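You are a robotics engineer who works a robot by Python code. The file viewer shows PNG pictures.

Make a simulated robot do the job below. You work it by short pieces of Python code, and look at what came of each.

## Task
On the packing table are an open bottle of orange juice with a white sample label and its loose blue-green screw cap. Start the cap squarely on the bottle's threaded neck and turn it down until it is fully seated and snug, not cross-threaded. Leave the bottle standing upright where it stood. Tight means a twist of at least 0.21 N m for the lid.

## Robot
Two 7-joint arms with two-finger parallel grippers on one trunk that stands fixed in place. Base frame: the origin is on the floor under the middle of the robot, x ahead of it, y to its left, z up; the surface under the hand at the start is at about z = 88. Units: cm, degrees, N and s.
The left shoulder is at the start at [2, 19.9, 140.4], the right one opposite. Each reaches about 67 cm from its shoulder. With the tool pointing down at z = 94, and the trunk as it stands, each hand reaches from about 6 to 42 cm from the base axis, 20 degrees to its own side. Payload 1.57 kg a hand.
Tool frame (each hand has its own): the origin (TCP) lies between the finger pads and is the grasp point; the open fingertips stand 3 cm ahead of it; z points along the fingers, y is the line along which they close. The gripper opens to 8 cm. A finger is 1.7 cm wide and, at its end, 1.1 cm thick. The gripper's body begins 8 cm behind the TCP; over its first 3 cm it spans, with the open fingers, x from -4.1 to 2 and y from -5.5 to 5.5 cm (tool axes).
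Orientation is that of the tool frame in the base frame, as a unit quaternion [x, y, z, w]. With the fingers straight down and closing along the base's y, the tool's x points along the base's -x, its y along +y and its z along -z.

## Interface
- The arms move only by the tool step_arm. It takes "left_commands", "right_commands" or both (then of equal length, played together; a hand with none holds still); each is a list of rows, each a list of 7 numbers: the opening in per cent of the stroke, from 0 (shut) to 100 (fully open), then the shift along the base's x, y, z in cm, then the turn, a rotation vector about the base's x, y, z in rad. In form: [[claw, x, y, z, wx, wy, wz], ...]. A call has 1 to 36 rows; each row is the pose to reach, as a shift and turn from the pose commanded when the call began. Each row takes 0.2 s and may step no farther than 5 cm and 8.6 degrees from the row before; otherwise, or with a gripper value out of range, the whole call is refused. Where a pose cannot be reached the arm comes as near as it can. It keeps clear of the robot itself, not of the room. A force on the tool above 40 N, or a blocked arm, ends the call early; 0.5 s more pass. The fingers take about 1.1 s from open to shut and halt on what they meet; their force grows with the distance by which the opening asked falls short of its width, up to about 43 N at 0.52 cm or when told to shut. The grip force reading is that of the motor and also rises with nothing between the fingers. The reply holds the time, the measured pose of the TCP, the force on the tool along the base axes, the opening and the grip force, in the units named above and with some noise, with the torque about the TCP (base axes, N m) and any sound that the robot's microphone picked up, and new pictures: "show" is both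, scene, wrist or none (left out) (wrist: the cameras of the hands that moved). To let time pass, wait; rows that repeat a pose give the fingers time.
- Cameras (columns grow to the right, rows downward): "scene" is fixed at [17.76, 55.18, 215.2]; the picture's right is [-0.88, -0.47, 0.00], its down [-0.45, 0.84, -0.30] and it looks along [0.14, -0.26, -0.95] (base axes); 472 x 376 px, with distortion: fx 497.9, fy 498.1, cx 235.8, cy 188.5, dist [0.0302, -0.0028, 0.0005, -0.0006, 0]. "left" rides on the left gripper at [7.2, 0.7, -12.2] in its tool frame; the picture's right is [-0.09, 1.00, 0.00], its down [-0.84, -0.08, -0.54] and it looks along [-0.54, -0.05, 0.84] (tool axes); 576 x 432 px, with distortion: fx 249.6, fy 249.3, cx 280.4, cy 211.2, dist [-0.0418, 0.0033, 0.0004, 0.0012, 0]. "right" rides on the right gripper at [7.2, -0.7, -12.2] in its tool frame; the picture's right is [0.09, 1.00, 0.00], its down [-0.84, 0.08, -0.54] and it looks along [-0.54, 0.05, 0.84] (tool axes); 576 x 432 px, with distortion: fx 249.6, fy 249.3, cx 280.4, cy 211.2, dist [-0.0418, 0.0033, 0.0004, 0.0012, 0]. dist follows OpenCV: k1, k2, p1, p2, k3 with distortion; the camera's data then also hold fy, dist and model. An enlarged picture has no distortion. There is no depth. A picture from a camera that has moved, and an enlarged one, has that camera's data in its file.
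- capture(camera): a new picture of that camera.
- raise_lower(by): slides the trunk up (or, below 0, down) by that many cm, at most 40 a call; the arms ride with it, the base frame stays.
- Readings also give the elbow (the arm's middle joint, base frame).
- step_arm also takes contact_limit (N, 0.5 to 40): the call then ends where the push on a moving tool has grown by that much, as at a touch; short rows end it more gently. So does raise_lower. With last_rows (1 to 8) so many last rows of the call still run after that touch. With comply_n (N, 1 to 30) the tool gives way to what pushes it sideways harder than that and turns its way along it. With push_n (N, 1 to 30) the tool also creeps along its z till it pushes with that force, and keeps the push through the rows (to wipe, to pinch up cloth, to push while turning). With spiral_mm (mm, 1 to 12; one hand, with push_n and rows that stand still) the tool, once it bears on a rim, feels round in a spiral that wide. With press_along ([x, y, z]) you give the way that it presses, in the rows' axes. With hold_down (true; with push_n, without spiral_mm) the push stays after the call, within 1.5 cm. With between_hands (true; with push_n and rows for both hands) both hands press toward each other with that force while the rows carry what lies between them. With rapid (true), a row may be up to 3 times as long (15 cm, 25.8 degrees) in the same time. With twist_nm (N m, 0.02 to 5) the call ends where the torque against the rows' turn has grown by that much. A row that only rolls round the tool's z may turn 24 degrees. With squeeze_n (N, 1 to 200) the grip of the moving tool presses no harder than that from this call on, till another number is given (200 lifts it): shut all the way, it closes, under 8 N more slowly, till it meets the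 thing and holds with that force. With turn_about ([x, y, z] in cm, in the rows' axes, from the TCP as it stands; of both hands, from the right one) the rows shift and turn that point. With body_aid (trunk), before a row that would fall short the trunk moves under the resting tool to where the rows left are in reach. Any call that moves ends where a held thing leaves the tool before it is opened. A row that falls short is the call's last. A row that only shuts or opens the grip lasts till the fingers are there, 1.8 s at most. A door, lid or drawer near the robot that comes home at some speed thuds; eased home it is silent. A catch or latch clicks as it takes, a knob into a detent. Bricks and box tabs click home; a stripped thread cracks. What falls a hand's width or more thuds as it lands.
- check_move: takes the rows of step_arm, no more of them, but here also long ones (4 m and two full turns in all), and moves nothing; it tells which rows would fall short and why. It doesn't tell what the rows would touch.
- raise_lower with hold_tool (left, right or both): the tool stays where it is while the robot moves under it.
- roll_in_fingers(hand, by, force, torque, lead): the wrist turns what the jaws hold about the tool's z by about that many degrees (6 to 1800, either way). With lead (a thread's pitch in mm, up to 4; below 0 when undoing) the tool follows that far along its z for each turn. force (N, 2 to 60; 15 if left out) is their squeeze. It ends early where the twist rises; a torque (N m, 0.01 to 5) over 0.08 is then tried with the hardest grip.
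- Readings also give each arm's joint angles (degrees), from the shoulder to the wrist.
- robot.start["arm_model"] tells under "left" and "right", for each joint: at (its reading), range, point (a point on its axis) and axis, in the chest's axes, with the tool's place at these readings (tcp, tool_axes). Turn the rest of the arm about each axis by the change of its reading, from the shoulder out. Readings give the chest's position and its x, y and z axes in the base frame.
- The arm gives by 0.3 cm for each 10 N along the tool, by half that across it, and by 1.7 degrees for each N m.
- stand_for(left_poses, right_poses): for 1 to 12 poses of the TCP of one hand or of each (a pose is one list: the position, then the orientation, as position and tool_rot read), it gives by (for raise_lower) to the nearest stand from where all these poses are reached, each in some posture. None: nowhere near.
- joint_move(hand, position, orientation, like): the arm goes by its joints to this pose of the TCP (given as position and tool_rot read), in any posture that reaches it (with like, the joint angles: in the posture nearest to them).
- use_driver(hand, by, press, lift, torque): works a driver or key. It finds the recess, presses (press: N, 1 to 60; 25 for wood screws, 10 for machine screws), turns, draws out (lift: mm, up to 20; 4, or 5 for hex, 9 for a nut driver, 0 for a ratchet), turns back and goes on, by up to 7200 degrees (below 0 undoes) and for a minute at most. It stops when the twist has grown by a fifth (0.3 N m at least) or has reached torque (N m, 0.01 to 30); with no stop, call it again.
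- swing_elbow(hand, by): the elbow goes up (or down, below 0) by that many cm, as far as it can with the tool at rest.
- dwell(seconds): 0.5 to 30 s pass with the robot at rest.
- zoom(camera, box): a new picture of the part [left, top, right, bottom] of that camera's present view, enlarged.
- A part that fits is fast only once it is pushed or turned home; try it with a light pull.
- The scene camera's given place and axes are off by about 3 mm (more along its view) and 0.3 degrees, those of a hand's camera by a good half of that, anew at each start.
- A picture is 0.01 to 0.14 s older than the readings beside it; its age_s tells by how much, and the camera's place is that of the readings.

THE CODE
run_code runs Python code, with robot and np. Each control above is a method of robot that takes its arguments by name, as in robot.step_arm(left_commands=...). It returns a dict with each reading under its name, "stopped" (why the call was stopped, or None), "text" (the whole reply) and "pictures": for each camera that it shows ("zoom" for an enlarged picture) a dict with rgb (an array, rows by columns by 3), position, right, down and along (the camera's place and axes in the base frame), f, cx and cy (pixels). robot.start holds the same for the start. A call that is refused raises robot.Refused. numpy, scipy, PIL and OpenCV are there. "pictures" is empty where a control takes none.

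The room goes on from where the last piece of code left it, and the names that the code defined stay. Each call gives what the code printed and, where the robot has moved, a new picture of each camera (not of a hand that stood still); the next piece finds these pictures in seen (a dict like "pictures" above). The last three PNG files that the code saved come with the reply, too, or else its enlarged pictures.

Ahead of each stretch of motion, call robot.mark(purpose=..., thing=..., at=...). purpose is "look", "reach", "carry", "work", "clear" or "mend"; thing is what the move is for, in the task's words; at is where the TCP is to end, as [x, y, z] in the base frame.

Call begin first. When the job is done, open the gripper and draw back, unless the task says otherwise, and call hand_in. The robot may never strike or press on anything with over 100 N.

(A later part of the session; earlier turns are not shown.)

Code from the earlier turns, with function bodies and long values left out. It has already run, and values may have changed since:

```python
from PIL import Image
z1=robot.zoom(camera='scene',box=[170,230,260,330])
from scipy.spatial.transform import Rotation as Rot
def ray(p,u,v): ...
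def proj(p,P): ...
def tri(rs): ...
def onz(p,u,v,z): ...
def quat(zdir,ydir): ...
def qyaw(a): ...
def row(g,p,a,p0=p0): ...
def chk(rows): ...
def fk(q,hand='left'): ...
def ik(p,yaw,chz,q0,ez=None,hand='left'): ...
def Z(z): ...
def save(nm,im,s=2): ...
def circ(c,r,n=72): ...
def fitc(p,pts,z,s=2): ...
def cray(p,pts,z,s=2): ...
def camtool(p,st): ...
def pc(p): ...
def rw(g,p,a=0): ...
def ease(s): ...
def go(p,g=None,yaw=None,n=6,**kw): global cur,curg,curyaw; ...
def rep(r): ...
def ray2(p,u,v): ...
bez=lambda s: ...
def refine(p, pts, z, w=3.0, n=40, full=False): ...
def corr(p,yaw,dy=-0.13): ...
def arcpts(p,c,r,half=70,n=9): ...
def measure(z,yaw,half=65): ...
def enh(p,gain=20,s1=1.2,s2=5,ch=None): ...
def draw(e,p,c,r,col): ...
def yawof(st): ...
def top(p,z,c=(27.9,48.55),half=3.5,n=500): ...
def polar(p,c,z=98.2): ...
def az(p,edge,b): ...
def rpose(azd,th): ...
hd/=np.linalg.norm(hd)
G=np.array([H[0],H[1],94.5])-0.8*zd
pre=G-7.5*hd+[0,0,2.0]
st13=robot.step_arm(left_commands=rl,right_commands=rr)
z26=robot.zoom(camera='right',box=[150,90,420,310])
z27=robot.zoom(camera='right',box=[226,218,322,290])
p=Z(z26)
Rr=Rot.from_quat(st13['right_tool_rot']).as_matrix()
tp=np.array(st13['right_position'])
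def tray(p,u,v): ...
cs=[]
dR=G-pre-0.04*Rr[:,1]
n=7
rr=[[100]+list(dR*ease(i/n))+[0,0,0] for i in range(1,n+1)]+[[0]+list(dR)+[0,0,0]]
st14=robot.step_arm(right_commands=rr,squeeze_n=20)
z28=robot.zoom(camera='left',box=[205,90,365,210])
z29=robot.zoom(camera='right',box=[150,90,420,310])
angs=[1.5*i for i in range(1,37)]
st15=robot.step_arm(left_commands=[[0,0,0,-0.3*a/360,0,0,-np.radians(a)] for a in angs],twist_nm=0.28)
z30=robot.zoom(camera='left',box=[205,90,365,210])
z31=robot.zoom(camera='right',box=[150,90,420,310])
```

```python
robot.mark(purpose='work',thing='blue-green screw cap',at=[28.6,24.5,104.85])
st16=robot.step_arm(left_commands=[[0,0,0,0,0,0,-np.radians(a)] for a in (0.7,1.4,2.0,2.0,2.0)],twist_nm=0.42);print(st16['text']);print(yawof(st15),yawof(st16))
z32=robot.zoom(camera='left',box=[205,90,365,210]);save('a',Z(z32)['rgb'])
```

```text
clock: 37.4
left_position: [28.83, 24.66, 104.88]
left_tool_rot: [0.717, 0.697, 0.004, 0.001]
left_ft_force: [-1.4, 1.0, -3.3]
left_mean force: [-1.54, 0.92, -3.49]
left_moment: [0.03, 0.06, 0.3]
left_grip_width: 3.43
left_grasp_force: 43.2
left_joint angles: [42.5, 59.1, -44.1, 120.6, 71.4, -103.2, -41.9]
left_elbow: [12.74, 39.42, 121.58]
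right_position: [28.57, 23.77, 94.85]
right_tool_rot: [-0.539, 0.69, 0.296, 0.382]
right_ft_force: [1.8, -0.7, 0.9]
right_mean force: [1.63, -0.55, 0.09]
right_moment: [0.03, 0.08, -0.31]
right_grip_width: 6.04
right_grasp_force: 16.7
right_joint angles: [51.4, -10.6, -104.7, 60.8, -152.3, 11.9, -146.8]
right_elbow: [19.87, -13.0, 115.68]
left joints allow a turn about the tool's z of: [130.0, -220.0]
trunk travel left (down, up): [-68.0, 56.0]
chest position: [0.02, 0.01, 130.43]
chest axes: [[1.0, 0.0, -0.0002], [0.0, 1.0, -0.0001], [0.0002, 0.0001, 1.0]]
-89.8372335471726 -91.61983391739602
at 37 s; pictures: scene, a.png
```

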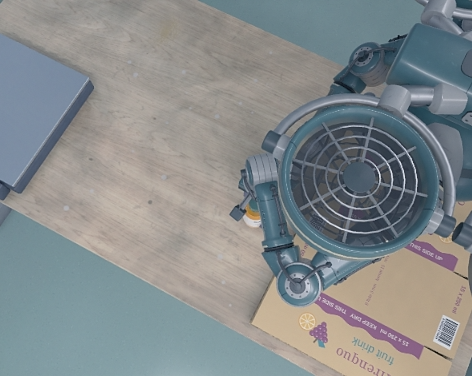

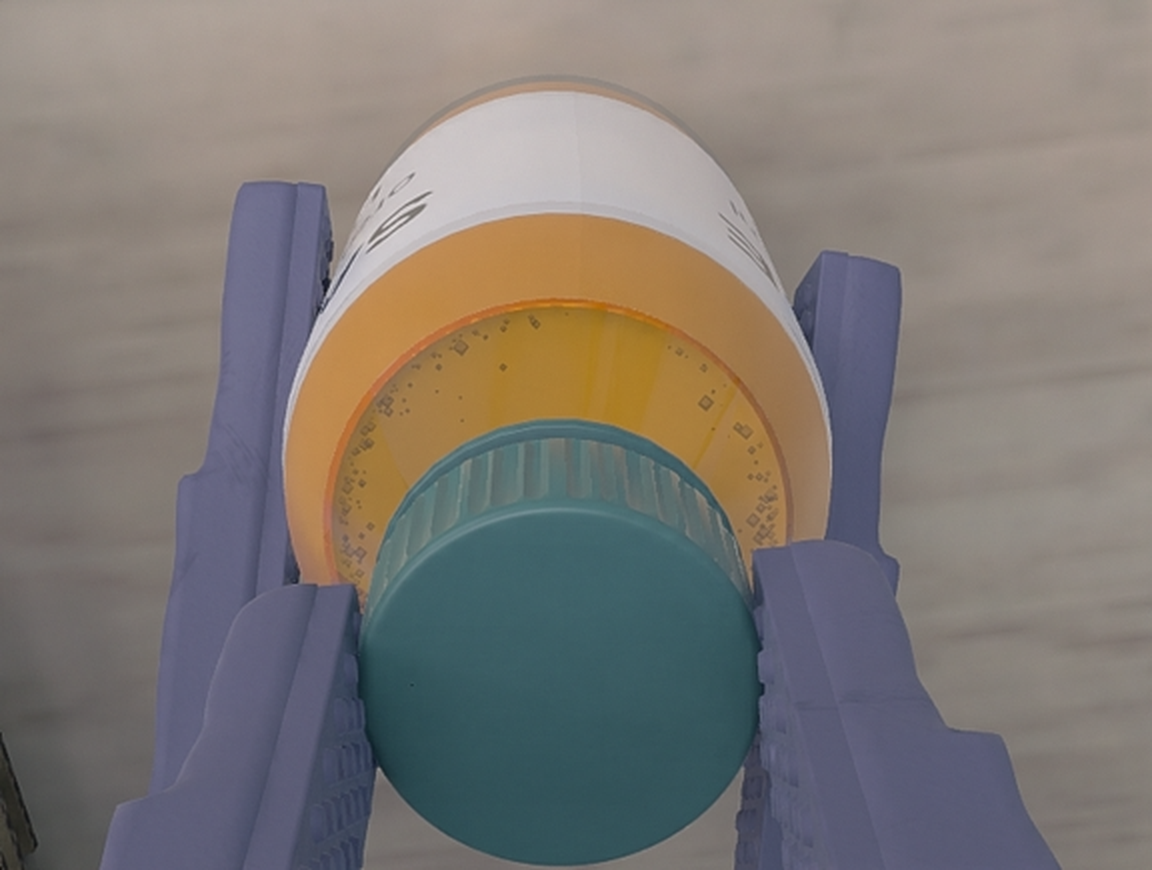

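```python
r16=np.array(st16['right_position']);back=-10*hd+np.array([0,0,4.0])
home=np.array([28.1,48.42,104.2]);dL=home-np.array(st15['left_position'])
n=15
rl=[[0,dL[0]*ease(i/n),dL[1]*ease(i/n),dL[2]*ease(max(0,(i-10)/5)),0,0,0] for i in range(1,n+1)]
rr=[[100]+list(back*ease(min(1,i/10)))+[0,0,0] for i in range(1,n+1)]
t=robot.check_move(left_commands=rl,right_commands=rr)['text'];print(t);assert t.startswith('every')
robot.mark(purpose='clear',thing='bottle of orange juice',at=list(r16+back))
s=robot.step_arm(right_commands=[[100,0,0,0,0,0,0]]);print(s['right_grip_width'],s['left_ft_force'],s['left_grip_width'],s['stopped'])
assert s['right_grip_width']>7.5 and not s['stopped']
robot.mark(purpose='carry',thing='bottle of orange juice, back to where it stood',at=[28.1,48.42,103.6])
st17=robot.step_arm(left_commands=rl,right_commands=rr);rep(st17)
assert not st17['stopped'] and st17['left_position'][1]<48.8
st18=robot.step_arm(left_commands=[[0,0,0,-0.15*i,0,0,0] for i in range(1,8)],contact_limit=3);rep(st18)
z33=robot.zoom(camera='left',box=[205,90,365,210]);save('a',Z(z33)['rgb'])
z34=robot.zoom(camera='right',box=[215,105,355,210]);save('b',Z(z34)['rgb'][::-1,::-1].copy())
```

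```text
every row is in reach
7.98 [-0.4, 0.3, -3.1] 3.43 None
clock: 41.9
left_position: [28.14, 48.71, 104.16]
left_tool_rot: [0.718, 0.696, 0.003, 0.003]
left_ft_force: [-0.3, 0.9, -2.3]
left_moment: [0.02, -0.01, 0.01]
left_grip_width: 3.43
left_grasp_force: 42.9
left_joint angles: [32.9, 81.5, -36.9, 77.6, 83.8, -84.3, -99.0]
left_elbow: [6.45, 43.33, 127.65]
left joints allow a turn about the tool's z of: [70.0, -270.0]
right joints allow a turn about the tool's z of: [220.0, -30.0]
chest position: [0.02, 0.01, 130.43]
stopped None
clock: 43.4
left_position: [28.18, 48.66, 103.69]
left_tool_rot: [0.718, 0.696, 0.003, 0.003]
left_ft_force: [-0.9, -0.1, -2.9]
left_moment: [0.02, 0.01, 0.0]
left_grip_width: 3.43
left_grasp_force: 42.9
left_joint angles: [32.3, 81.3, -37.2, 77.7, 83.8, -83.5, -98.8]
left_elbow: [6.4, 43.42, 127.24]
left joints allow a turn about the tool's z of: [70.0, -270.0]
chest position: [0.02, 0.01, 130.43]
stopped in row 5 (left hand): the force on the tool changed by as much as was asked; the commanded pose now lies on the row's line, as far along as the tool got
stopped stopped in row 5 (left hand): the force on the tool changed by as much as was asked; the commanded pose now lies on the row's line, as far along as the tool got
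at 43 s; pictures: scene, right, left, a.png, b.png
```

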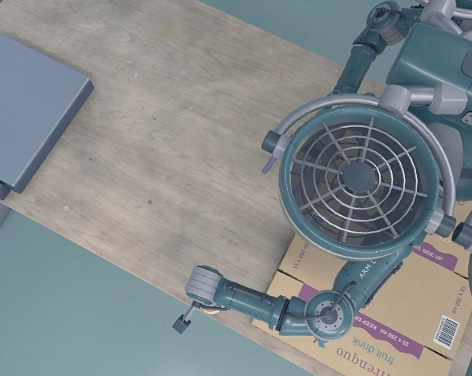

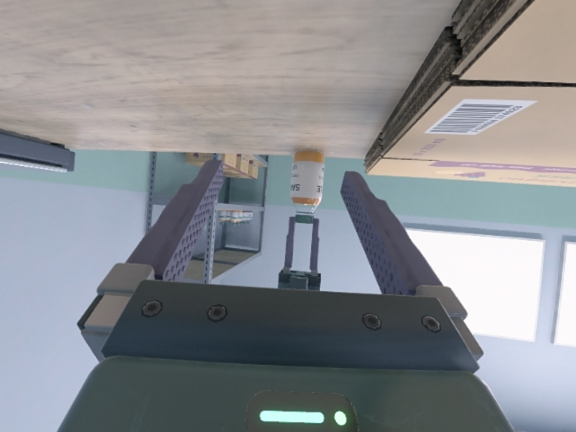

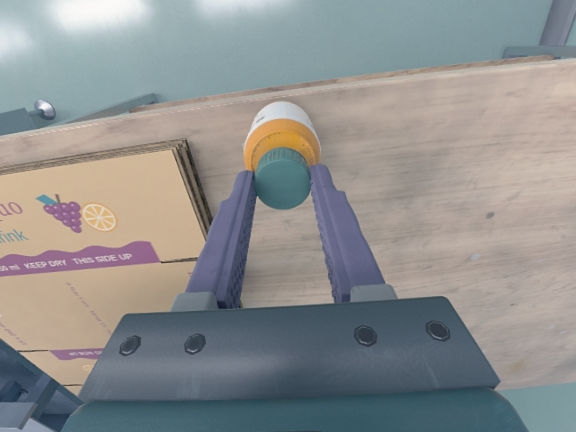

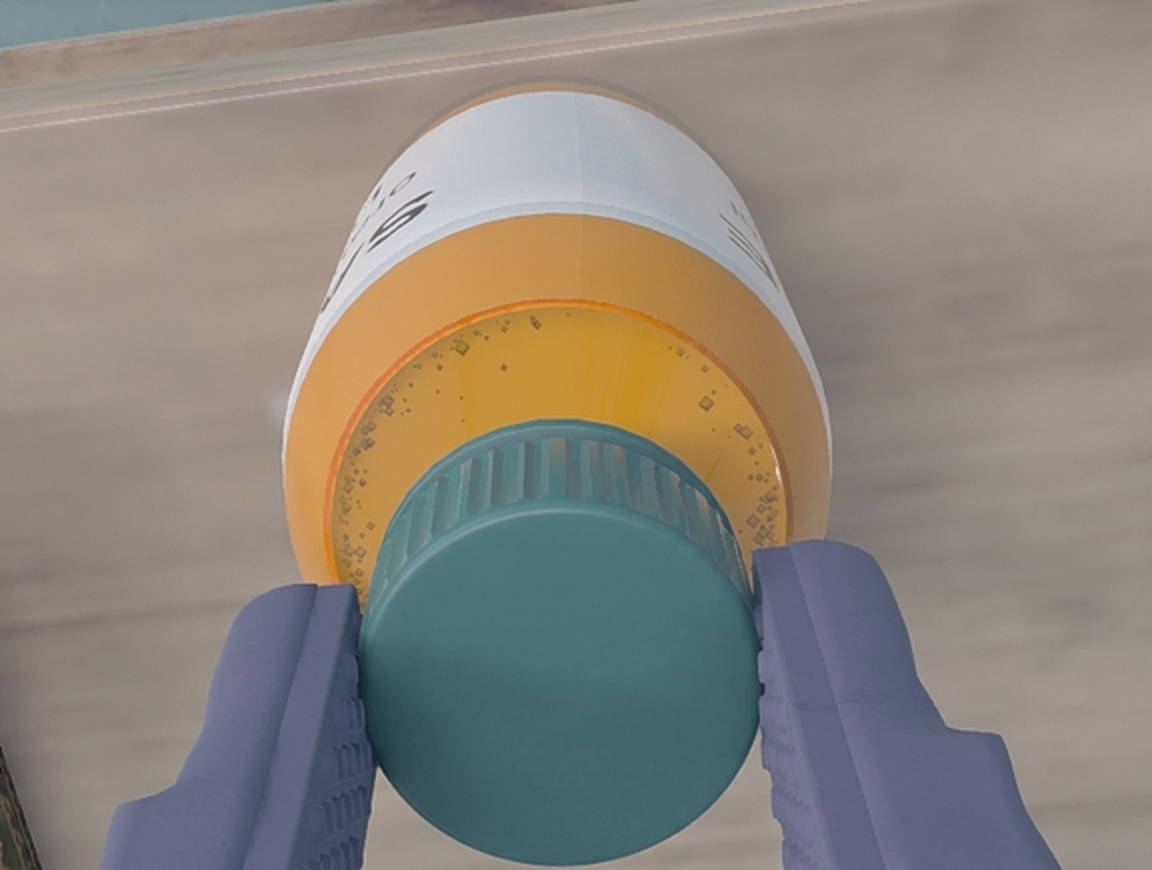

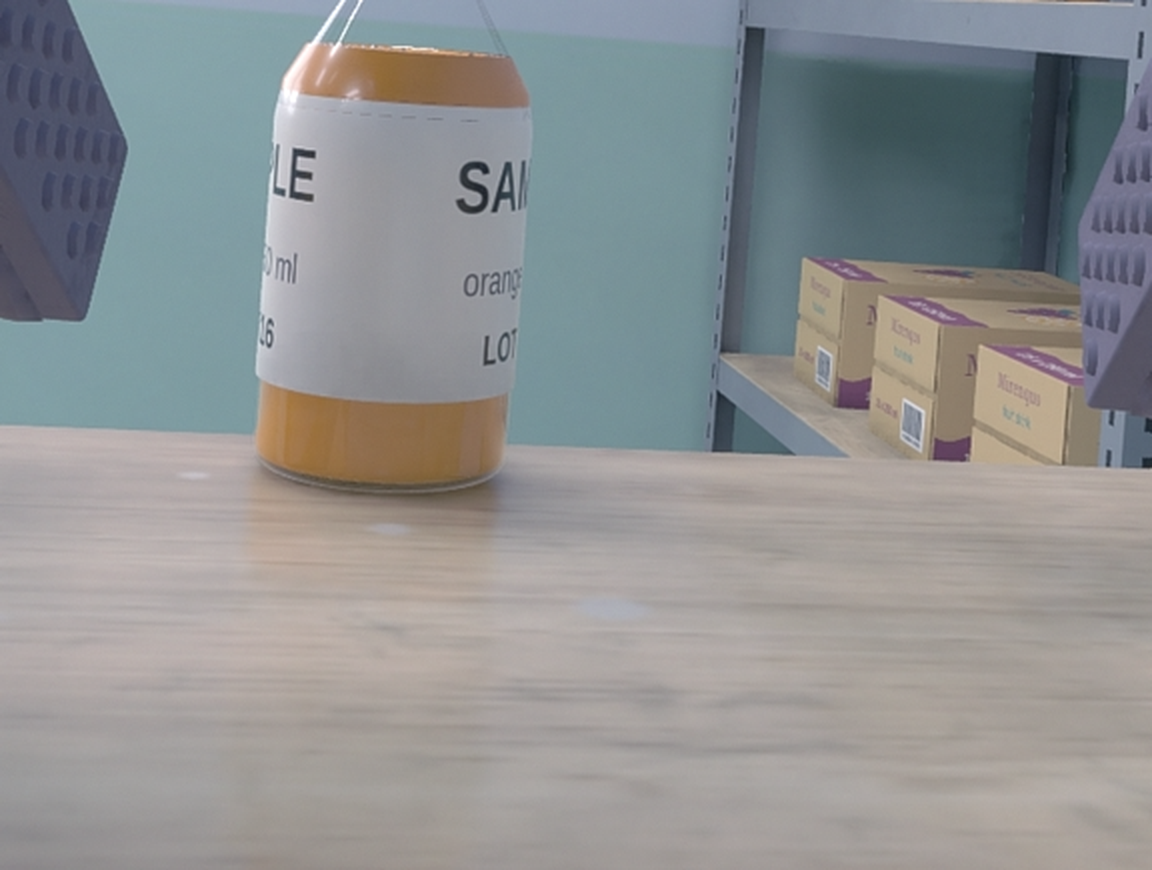

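```python
l18=np.array(st18['left_position'])
B=np.array([[0,0,-0.1],[0,0,5],[0,-1,7.5],[0,-11,8.0]]);n=9
rows=[[0,0,0,-0.1,0,0,0],[100,0,0,-0.1,0,0,0]]+[[100]+list(bez(ease(i/n)))+[0,0,0] for i in range(1,n+1)]
t=chk(rows);print(t);assert t.startswith('every')
robot.mark(purpose='clear',thing='blue-green screw cap',at=list(l18+B[3]))
st19=robot.step_arm(left_commands=rows);rep(st19)
z35=robot.zoom(camera='scene',box=[170,230,260,330])
Image.fromarray(np.hstack([Z(z1)['rgb'],Z(z35)['rgb']])).save('a.png')
z36=robot.zoom(camera='right',box=[250,142,366,229]);save('b',Z(z36)['rgb'][::-1,::-1].copy())
```

```text
every row is in reach
clock: 46.8
left_position: [28.15, 37.54, 111.7]
left_tool_rot: [0.718, 0.696, 0.004, 0.003]
left_ft_force: [0.1, 0.1, 0.0]
left_moment: [0.02, 0.01, -0.01]
left_grip_width: 8.01
left_grasp_force: 0.1
left_joint angles: [40.9, 81.6, -31.0, 107.6, 86.7, -101.1, -69.5]
left_elbow: [6.76, 43.27, 128.19]
left joints allow a turn about the tool's z of: [100.0, -240.0]
chest position: [0.03, 0.02, 130.43]
stopped None
at 47 s; pictures: scene, left, a.png, b.png
```

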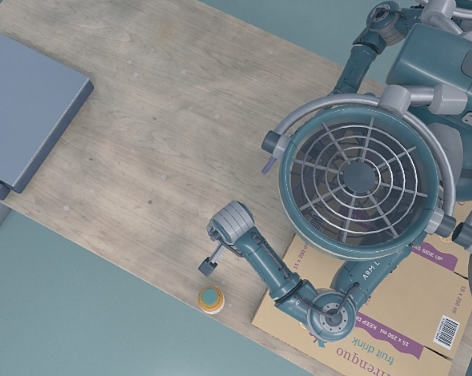

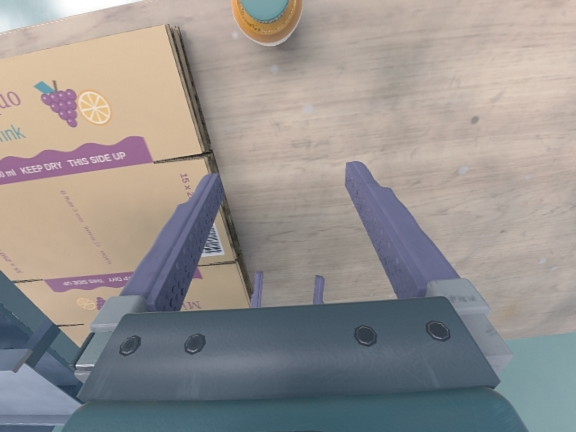

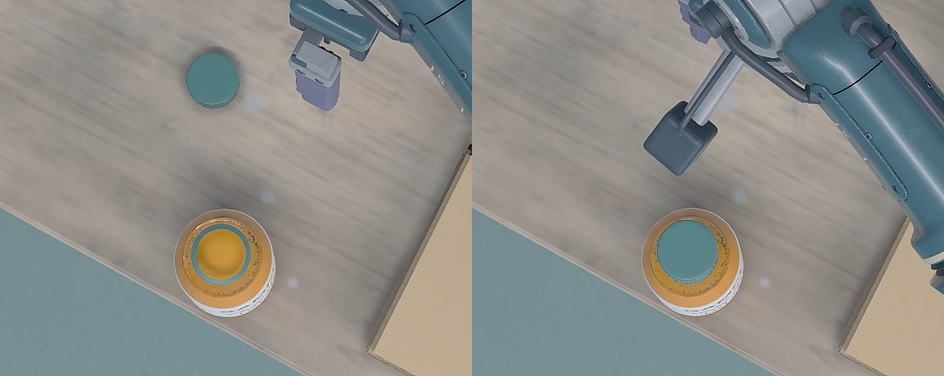

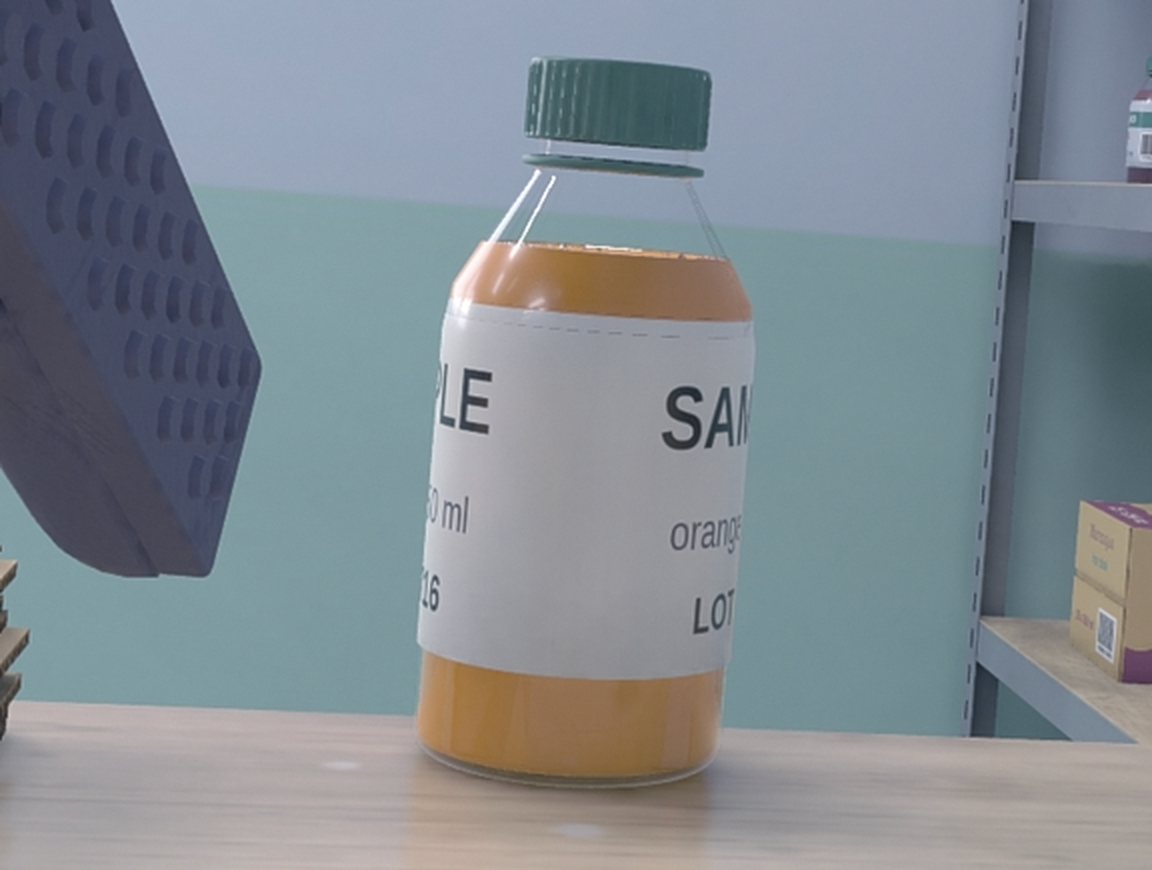

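Request:
hand_in()

```text
Handed in.
```

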